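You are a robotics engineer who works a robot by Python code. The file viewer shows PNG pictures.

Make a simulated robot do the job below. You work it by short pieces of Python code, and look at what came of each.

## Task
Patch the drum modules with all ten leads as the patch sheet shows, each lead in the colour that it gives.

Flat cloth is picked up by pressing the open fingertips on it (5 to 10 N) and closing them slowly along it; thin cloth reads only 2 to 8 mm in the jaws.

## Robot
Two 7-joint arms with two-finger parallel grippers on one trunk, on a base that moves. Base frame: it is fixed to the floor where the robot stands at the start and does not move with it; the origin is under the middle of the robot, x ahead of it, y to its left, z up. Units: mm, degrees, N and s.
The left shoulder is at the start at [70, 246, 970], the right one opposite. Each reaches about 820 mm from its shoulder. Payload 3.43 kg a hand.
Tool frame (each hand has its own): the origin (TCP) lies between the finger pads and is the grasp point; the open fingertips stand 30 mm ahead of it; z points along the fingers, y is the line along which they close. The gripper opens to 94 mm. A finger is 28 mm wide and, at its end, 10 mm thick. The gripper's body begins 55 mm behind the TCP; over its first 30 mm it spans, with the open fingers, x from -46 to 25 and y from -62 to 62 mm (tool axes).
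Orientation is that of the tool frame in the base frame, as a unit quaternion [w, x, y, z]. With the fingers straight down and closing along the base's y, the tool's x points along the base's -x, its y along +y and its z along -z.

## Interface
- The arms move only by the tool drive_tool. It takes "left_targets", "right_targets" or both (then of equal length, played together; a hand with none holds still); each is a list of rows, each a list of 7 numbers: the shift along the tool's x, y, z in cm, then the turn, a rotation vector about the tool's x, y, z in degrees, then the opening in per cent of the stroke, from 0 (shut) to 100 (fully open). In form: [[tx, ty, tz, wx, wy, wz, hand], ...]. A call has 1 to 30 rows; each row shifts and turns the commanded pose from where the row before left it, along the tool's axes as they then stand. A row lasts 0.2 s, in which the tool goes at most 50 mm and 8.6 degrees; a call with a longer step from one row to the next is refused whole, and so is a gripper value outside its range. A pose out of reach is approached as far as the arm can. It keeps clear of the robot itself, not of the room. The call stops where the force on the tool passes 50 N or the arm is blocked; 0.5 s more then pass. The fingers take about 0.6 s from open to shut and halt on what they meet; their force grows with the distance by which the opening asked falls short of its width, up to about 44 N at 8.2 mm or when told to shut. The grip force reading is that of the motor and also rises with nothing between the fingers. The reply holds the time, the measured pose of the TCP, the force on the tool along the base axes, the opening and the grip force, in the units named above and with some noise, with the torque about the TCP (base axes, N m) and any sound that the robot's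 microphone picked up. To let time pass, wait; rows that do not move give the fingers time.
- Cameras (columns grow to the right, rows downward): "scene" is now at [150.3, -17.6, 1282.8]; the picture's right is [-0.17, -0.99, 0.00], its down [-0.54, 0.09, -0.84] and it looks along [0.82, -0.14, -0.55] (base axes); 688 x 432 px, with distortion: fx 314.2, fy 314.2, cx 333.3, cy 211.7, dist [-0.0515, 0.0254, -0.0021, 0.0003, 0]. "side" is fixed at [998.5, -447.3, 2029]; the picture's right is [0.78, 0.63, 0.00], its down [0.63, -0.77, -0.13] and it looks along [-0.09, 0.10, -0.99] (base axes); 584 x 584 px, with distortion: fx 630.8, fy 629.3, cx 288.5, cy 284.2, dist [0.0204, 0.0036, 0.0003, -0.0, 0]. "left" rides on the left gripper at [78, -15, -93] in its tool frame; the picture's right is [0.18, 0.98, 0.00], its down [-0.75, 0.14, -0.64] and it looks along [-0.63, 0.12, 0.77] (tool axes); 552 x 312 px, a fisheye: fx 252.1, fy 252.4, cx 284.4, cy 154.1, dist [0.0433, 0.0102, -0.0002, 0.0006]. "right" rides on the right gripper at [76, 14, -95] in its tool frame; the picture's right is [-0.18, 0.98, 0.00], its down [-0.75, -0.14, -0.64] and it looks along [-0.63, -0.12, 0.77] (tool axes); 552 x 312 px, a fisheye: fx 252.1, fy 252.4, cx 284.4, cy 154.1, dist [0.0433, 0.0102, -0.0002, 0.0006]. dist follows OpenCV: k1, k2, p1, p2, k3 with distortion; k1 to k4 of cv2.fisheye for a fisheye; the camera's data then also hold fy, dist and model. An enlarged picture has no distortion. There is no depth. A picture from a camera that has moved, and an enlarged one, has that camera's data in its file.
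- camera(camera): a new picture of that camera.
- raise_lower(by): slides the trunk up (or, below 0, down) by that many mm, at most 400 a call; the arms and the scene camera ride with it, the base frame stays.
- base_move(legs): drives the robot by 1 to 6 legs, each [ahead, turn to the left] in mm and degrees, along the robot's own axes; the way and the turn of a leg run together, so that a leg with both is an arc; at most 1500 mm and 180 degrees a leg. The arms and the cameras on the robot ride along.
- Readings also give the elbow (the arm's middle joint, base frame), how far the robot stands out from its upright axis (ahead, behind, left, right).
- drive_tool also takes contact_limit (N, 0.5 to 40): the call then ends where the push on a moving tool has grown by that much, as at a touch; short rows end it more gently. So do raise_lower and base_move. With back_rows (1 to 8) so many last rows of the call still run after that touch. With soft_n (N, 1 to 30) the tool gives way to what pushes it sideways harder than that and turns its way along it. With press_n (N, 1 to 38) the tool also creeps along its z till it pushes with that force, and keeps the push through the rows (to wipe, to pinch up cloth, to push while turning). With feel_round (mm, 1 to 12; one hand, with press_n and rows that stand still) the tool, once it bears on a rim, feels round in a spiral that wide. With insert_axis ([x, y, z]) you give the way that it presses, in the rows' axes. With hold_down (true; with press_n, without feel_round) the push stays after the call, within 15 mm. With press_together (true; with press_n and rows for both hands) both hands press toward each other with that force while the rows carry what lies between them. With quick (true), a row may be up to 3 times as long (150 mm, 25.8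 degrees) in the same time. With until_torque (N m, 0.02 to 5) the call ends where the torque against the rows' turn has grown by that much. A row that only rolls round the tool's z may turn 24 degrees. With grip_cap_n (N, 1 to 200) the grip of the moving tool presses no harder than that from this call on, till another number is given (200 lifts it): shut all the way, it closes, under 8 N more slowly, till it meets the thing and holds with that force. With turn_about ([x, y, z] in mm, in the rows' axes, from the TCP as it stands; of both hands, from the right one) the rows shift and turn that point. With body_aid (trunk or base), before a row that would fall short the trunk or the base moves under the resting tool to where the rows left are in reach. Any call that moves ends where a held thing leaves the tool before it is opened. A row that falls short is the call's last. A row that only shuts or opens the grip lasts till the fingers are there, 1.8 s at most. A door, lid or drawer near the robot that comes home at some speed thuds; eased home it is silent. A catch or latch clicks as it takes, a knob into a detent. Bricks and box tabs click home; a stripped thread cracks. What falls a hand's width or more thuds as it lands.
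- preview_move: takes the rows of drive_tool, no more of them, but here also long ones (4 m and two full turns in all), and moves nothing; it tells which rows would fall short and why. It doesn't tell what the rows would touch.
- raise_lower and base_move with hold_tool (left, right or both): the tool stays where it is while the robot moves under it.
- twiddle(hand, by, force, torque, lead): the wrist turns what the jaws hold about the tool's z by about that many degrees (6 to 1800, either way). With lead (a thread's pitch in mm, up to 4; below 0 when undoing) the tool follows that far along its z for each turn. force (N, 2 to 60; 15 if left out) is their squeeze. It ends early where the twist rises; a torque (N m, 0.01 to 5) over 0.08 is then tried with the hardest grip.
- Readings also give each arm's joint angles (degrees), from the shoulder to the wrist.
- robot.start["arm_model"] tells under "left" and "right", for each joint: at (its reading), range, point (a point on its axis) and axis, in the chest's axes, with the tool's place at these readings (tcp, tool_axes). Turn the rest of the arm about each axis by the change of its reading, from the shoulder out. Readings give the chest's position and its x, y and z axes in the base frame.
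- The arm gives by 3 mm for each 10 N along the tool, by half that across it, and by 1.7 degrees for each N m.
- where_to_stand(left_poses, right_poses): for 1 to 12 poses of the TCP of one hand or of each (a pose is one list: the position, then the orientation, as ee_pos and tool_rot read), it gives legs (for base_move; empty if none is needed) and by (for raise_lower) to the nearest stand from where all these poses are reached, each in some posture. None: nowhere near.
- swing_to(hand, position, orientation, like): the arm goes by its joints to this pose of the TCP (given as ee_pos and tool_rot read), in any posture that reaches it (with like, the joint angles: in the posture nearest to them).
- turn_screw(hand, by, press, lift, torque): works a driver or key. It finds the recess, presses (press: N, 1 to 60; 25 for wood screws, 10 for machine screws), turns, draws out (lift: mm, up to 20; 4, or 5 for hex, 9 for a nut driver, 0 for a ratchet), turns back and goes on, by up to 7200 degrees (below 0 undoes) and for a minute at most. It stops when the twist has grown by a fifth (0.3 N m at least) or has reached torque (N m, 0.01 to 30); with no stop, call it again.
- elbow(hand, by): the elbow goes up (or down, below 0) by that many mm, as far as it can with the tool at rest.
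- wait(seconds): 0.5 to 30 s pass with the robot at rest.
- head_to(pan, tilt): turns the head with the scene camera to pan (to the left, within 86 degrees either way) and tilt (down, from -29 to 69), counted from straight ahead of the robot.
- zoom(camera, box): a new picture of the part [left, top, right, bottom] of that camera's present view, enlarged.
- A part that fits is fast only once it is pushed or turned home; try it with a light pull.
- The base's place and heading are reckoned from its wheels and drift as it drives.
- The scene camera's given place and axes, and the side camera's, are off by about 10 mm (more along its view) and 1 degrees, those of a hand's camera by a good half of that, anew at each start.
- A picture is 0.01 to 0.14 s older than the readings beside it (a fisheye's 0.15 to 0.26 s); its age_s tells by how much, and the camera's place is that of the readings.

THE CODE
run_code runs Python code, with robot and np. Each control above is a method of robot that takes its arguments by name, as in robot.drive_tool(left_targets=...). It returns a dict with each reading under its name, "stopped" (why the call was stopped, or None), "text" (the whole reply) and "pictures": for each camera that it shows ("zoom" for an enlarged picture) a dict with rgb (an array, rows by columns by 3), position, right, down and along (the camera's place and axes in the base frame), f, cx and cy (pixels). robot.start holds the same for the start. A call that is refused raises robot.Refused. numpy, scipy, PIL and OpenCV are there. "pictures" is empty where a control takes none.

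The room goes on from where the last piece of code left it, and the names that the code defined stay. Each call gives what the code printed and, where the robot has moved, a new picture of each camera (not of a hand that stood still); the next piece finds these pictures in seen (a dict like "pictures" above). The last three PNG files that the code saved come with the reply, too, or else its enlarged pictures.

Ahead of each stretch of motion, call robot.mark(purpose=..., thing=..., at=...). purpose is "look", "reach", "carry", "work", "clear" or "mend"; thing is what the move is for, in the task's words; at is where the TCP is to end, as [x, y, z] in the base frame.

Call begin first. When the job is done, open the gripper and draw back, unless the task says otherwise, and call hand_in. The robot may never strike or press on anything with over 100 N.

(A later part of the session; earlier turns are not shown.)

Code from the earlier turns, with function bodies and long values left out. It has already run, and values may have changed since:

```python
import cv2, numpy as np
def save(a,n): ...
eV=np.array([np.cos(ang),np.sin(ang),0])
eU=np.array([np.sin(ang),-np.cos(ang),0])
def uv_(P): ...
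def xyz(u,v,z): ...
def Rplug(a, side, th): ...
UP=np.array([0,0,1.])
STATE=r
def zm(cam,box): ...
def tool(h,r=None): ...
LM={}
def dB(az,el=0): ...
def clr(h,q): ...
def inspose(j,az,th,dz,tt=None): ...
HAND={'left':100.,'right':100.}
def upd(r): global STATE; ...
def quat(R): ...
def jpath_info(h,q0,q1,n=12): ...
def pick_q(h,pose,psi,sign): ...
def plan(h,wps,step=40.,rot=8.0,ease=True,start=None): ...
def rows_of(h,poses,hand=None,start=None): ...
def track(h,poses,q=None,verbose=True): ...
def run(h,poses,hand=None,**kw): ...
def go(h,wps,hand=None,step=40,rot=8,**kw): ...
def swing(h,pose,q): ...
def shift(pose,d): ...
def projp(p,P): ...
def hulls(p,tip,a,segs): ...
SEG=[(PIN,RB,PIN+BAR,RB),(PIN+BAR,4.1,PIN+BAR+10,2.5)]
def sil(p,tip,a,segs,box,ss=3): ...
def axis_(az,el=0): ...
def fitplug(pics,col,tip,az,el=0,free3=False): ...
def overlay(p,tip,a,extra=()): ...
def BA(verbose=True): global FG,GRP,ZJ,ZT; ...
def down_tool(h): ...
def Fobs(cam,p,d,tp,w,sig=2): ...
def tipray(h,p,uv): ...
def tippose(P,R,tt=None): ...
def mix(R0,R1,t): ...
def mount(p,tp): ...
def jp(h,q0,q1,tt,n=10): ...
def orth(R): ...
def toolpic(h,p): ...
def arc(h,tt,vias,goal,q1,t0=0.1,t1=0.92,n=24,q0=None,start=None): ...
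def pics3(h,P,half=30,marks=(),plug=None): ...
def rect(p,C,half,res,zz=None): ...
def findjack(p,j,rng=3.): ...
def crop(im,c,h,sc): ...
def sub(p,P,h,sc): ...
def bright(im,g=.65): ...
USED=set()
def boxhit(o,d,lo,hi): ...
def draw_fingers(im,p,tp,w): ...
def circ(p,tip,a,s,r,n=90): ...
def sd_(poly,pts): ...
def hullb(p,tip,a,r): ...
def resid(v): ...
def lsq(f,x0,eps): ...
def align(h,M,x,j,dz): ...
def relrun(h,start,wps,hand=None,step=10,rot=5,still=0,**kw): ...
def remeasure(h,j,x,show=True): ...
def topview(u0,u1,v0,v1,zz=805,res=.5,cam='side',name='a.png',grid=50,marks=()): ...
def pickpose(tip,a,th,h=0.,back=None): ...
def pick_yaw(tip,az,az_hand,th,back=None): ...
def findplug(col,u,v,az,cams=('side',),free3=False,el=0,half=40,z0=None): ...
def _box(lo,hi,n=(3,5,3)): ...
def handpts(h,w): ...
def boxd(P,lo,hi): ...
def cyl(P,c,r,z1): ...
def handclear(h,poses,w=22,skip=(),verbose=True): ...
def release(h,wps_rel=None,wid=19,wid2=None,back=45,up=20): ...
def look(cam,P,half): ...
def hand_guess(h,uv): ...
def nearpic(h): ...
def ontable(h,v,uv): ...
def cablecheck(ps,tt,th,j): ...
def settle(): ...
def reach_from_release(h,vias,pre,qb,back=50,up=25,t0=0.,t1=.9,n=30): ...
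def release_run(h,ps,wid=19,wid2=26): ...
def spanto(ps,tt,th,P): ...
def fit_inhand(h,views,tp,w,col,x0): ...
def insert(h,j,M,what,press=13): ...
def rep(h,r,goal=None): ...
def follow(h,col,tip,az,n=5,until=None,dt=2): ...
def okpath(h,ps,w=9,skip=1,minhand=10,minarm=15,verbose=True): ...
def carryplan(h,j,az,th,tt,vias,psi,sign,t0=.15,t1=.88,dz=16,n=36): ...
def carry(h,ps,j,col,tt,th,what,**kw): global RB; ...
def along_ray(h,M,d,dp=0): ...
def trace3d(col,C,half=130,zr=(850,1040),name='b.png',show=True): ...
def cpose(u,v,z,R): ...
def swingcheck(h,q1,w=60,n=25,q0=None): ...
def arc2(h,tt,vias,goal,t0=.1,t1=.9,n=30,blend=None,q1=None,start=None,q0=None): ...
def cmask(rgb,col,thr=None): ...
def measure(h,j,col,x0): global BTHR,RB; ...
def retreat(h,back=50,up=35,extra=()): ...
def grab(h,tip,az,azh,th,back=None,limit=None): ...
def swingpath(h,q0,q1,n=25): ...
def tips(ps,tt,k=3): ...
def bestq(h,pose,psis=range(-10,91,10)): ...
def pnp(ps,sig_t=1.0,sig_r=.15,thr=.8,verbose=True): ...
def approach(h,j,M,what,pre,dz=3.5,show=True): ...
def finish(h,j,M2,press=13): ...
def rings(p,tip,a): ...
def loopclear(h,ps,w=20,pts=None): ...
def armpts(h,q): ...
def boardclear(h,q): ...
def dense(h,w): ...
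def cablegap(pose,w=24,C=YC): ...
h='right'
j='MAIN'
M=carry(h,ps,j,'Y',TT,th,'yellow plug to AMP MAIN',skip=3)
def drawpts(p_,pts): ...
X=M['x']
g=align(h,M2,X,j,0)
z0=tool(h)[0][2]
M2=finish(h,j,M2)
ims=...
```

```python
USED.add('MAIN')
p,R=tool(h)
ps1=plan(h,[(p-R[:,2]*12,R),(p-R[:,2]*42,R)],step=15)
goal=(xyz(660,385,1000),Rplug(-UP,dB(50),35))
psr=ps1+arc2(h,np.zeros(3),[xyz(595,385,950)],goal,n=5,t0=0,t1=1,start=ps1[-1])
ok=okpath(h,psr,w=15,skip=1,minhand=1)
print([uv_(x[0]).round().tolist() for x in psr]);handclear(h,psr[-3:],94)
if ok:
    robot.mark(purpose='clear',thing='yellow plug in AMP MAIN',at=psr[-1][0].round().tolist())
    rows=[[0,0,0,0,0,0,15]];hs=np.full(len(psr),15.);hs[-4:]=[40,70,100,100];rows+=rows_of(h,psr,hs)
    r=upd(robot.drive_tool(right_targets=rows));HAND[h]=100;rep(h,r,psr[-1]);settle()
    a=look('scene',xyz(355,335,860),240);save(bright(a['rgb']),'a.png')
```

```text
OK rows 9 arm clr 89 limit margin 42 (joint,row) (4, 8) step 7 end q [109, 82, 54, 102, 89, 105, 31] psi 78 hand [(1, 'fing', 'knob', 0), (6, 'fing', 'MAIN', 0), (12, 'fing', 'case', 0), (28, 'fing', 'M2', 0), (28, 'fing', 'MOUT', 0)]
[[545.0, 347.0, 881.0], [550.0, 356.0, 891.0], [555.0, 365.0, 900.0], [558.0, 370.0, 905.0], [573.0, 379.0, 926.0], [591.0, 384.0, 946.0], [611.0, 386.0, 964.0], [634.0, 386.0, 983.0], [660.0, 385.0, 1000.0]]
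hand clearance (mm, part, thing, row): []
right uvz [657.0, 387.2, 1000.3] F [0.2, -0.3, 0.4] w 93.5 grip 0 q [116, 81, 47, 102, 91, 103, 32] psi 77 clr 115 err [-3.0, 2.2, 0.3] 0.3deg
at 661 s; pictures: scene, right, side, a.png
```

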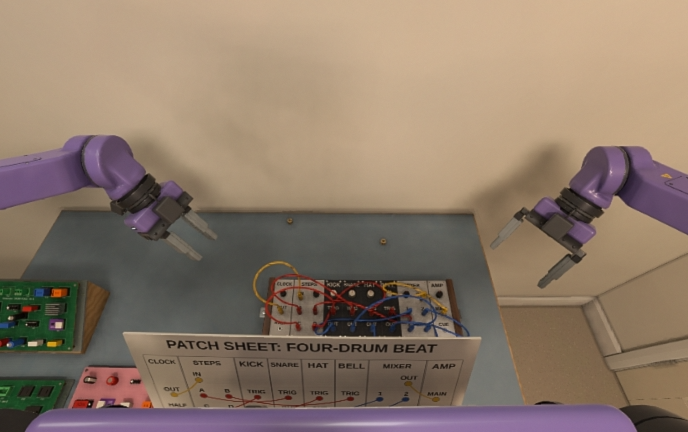

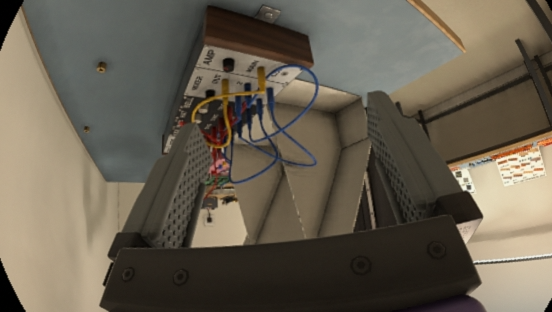

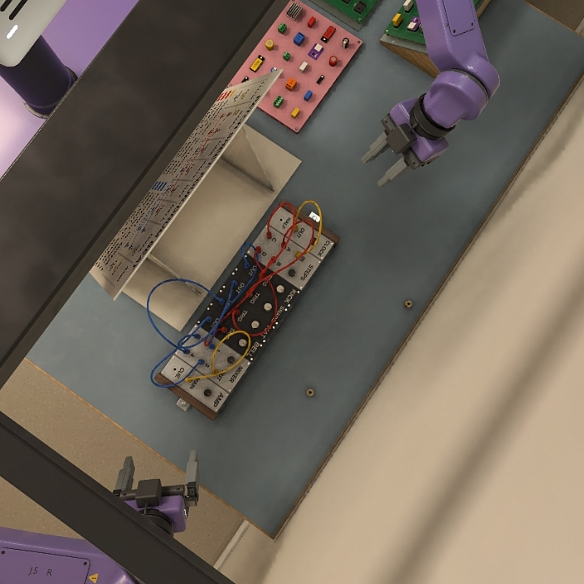

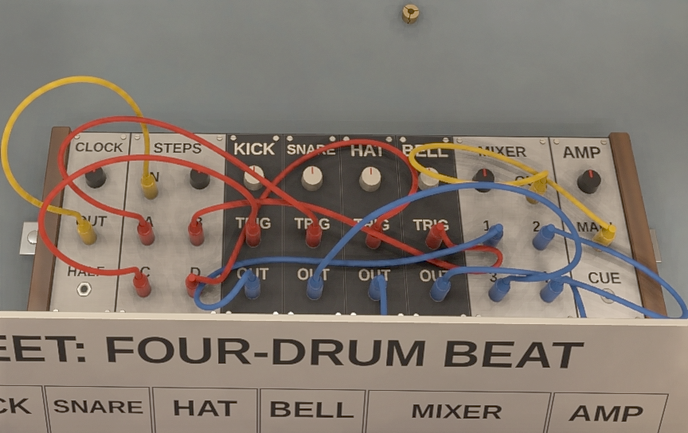

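```python
order=['CLK','IN','A','B','C','D','KT','ST','HT','BT','KO','SO','HO','BO','M1','M2','M3','M4','MOUT','MAIN']
tiles=[]
for jn in order:
    s=look('scene',LM[jn]+UP*15,40);hpx=int(24*s['f']/np.linalg.norm(LM[jn]-s['position']));q=sub(s,LM[jn]+UP*16,hpx,130/hpx)
    im=q['rgb'].copy()
    for h_ in hulls(q,LM[jn]-UP*14,-UP,SEG): cv2.polylines(im,[np.round(h_*16).astype(np.int32)],True,(0,255,0),1,cv2.LINE_AA,4)
    im=cv2.resize(bright(im,.8),(260,260));cv2.putText(im,jn,(5,20),0,.7,(255,255,255),2);tiles.append(im)
save(np.vstack([np.hstack(tiles[i:i+5]) for i in range(0,20,5)]),'a.png')
L=topview(110,370,200,420,zz=860,res=.35,cam='side',name=None);R_=topview(370,620,200,420,zz=860,res=.35,cam='side',name=None)
save(np.hstack([L,R_]),'b.png')
s=zm('scene',[115,320,495,432]);save(bright(s['rgb']),'c.png')
```

```text
at 661 s; pictures: a.png, b.png, c.png
```

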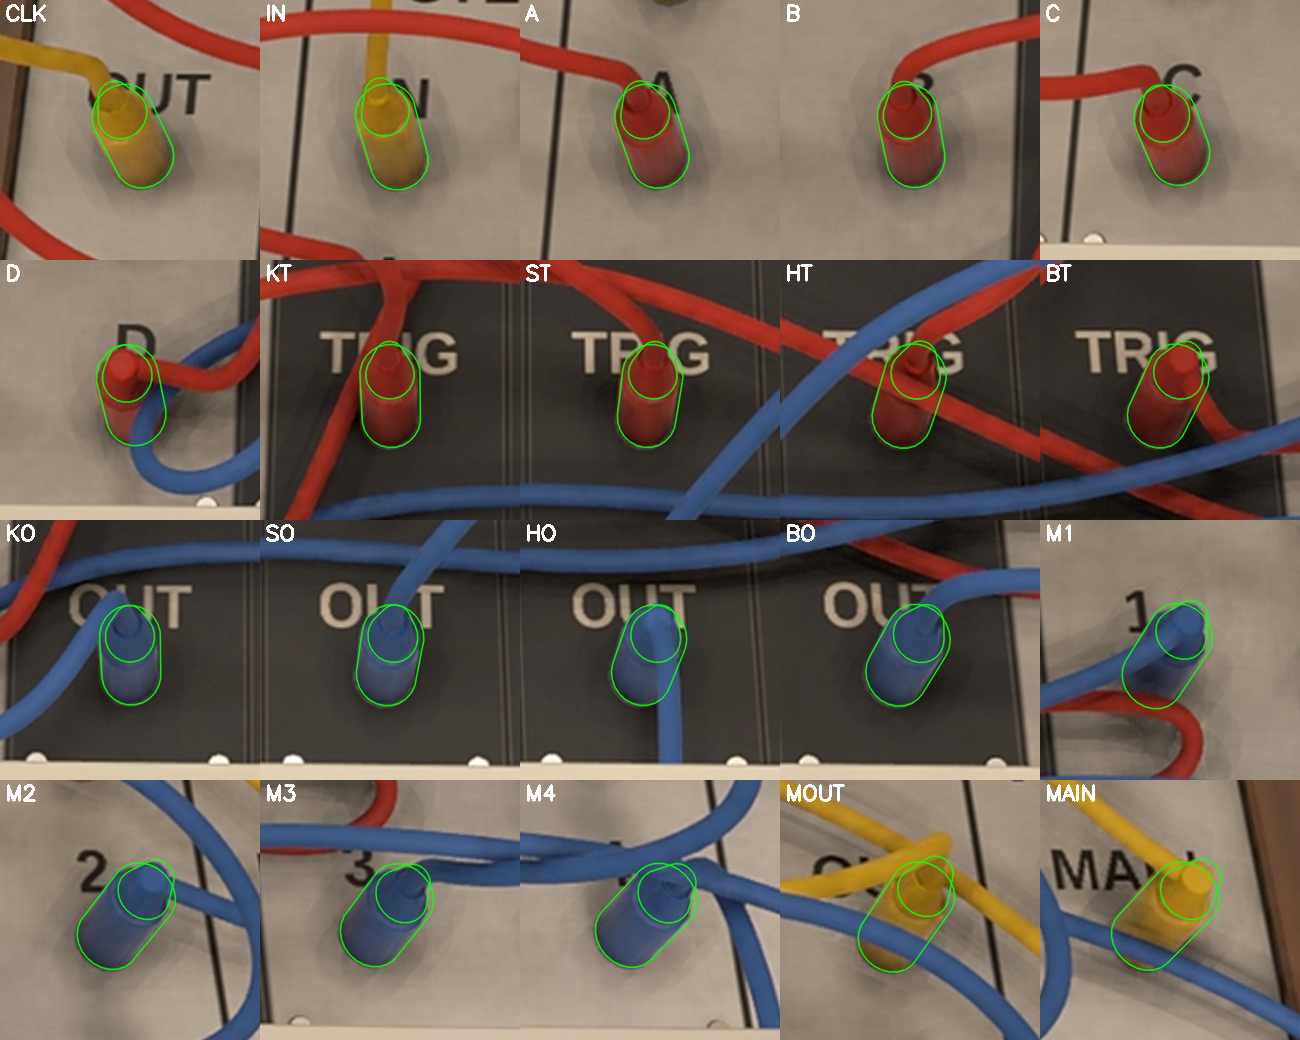

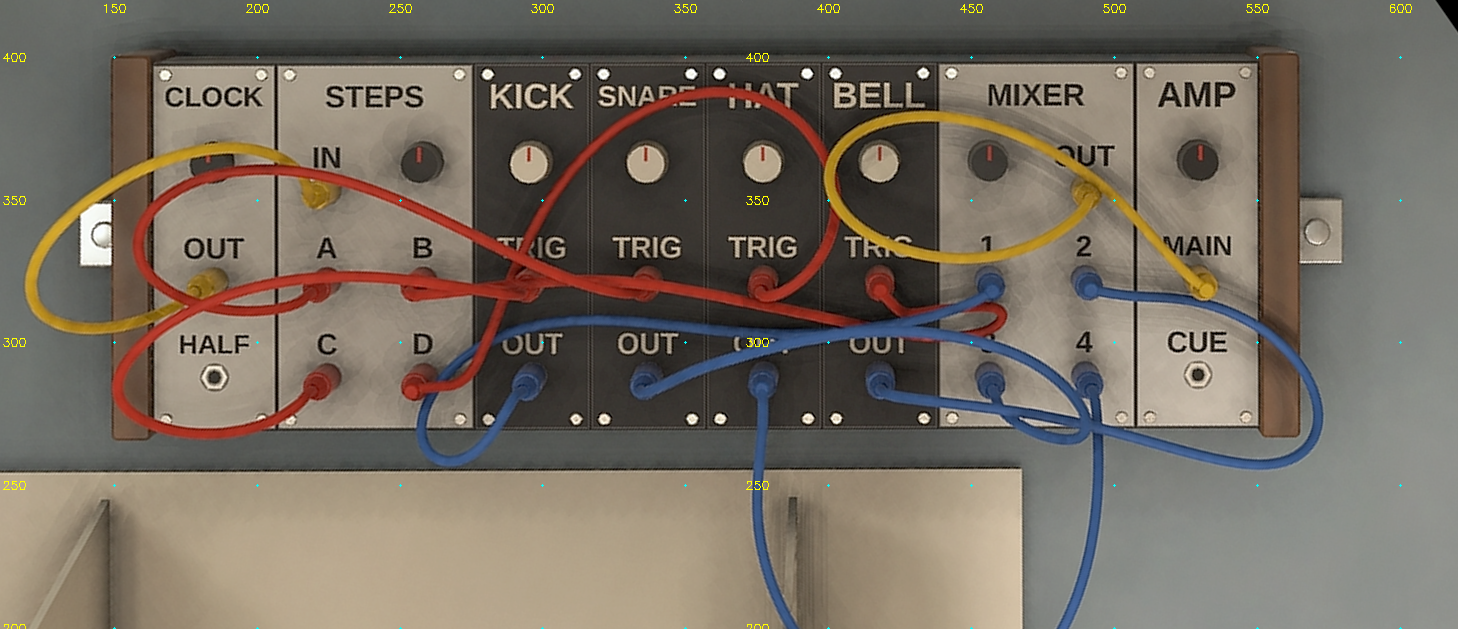

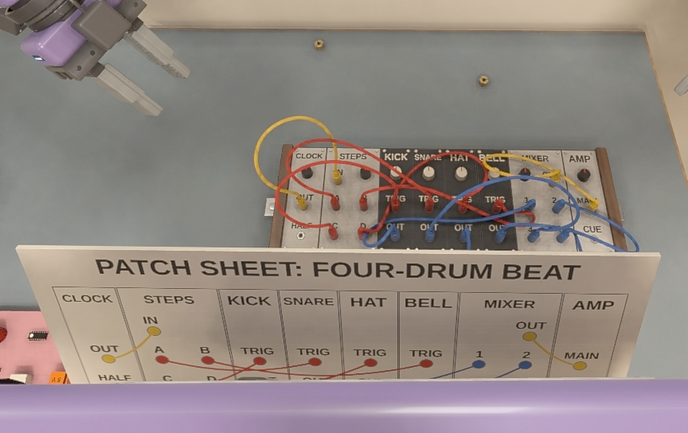

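```python
s0=robot.start['pictures']['scene']['rgb'];save(cv2.resize(s0,None,fx=2,fy=2,interpolation=cv2.INTER_CUBIC),'a.png')
s=zm('side',[95,75,285,265]);im=s['rgb']
Mx=cv2.getRotationMatrix2D((292,292),-52.5,1.0);Mx[0,2]+=60
im=cv2.warpAffine(im,Mx,(704,584),flags=cv2.INTER_CUBIC)[150:380]
save(bright(cv2.resize(im,None,fx=2,fy=5,interpolation=cv2.INTER_CUBIC),.8),'b.png')
print(STATE['left_force'],STATE['right_force'],HAND)
```

```text
[0.1, -0.9, -0.1] [0.7, 0.1, 0.1] {'left': 40.0, 'right': 100}
at 661 s; pictures: a.png, b.png
```

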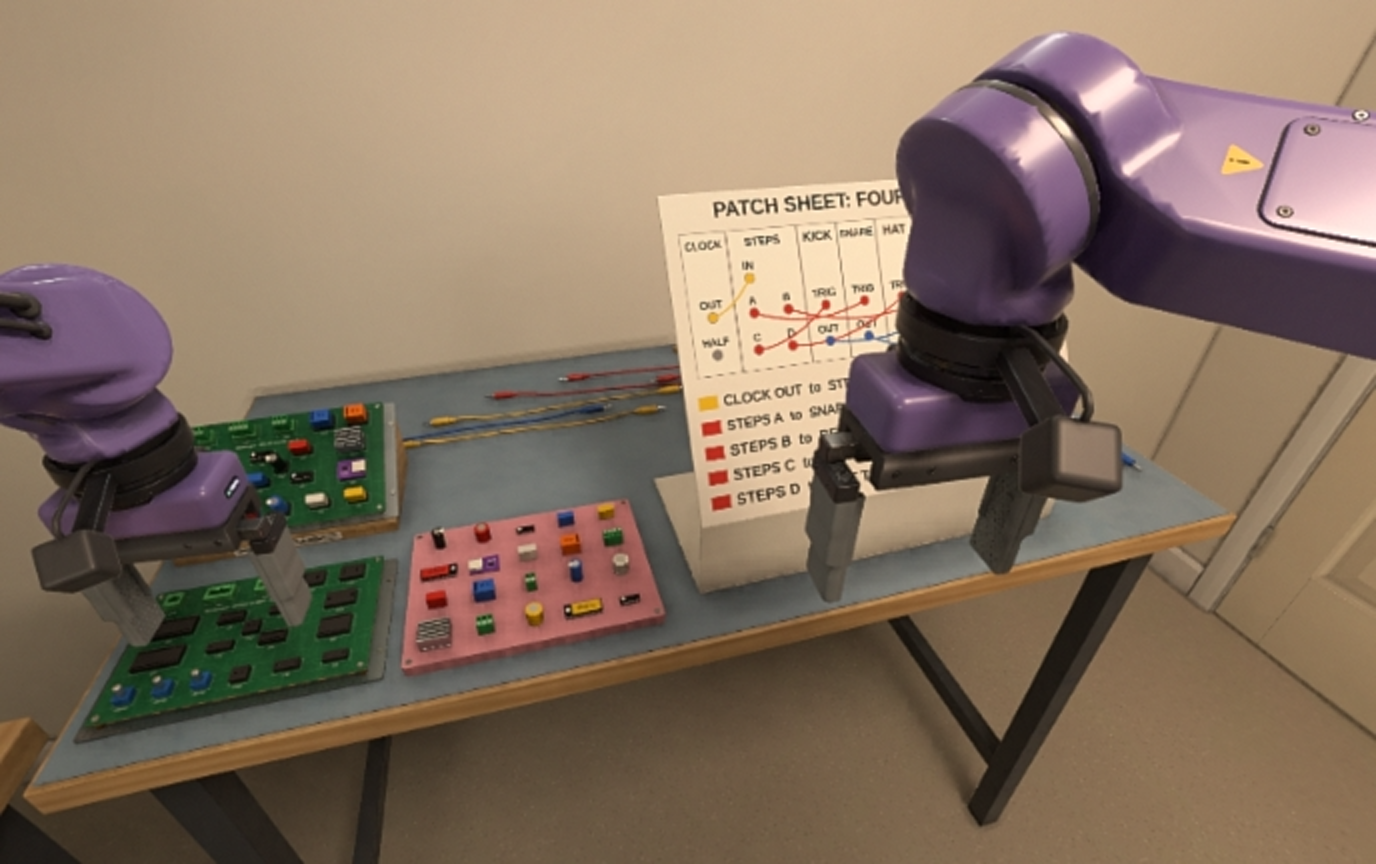

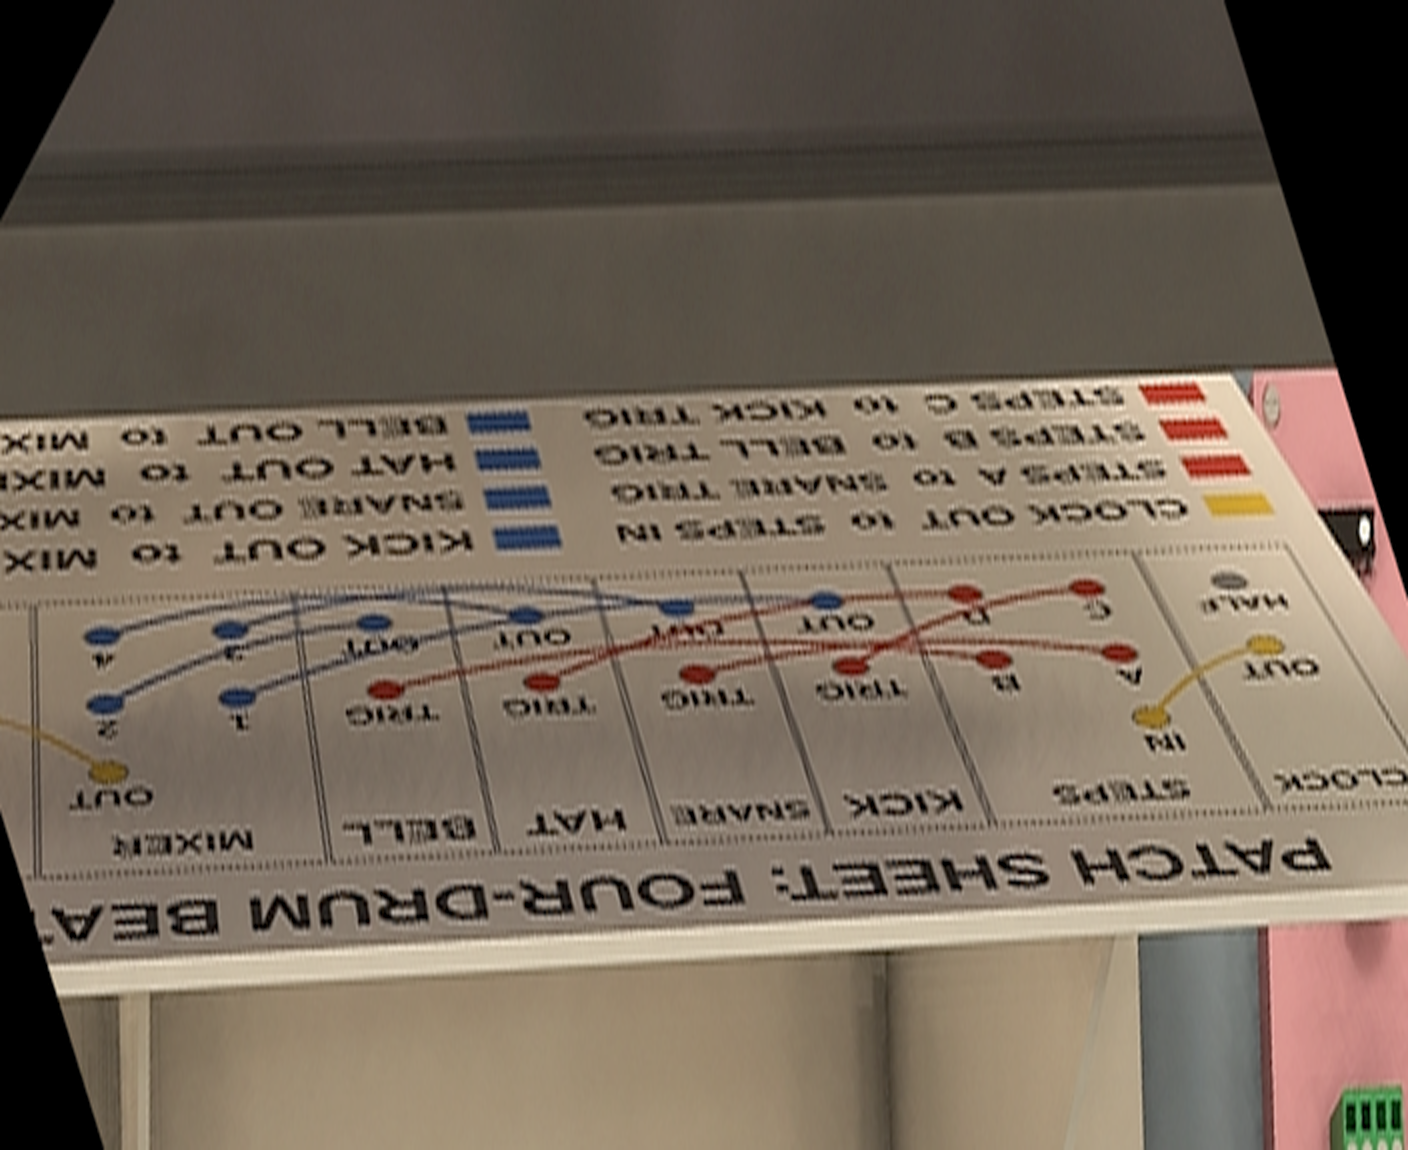

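Request:
hand_in()

```text
Handed in.
```

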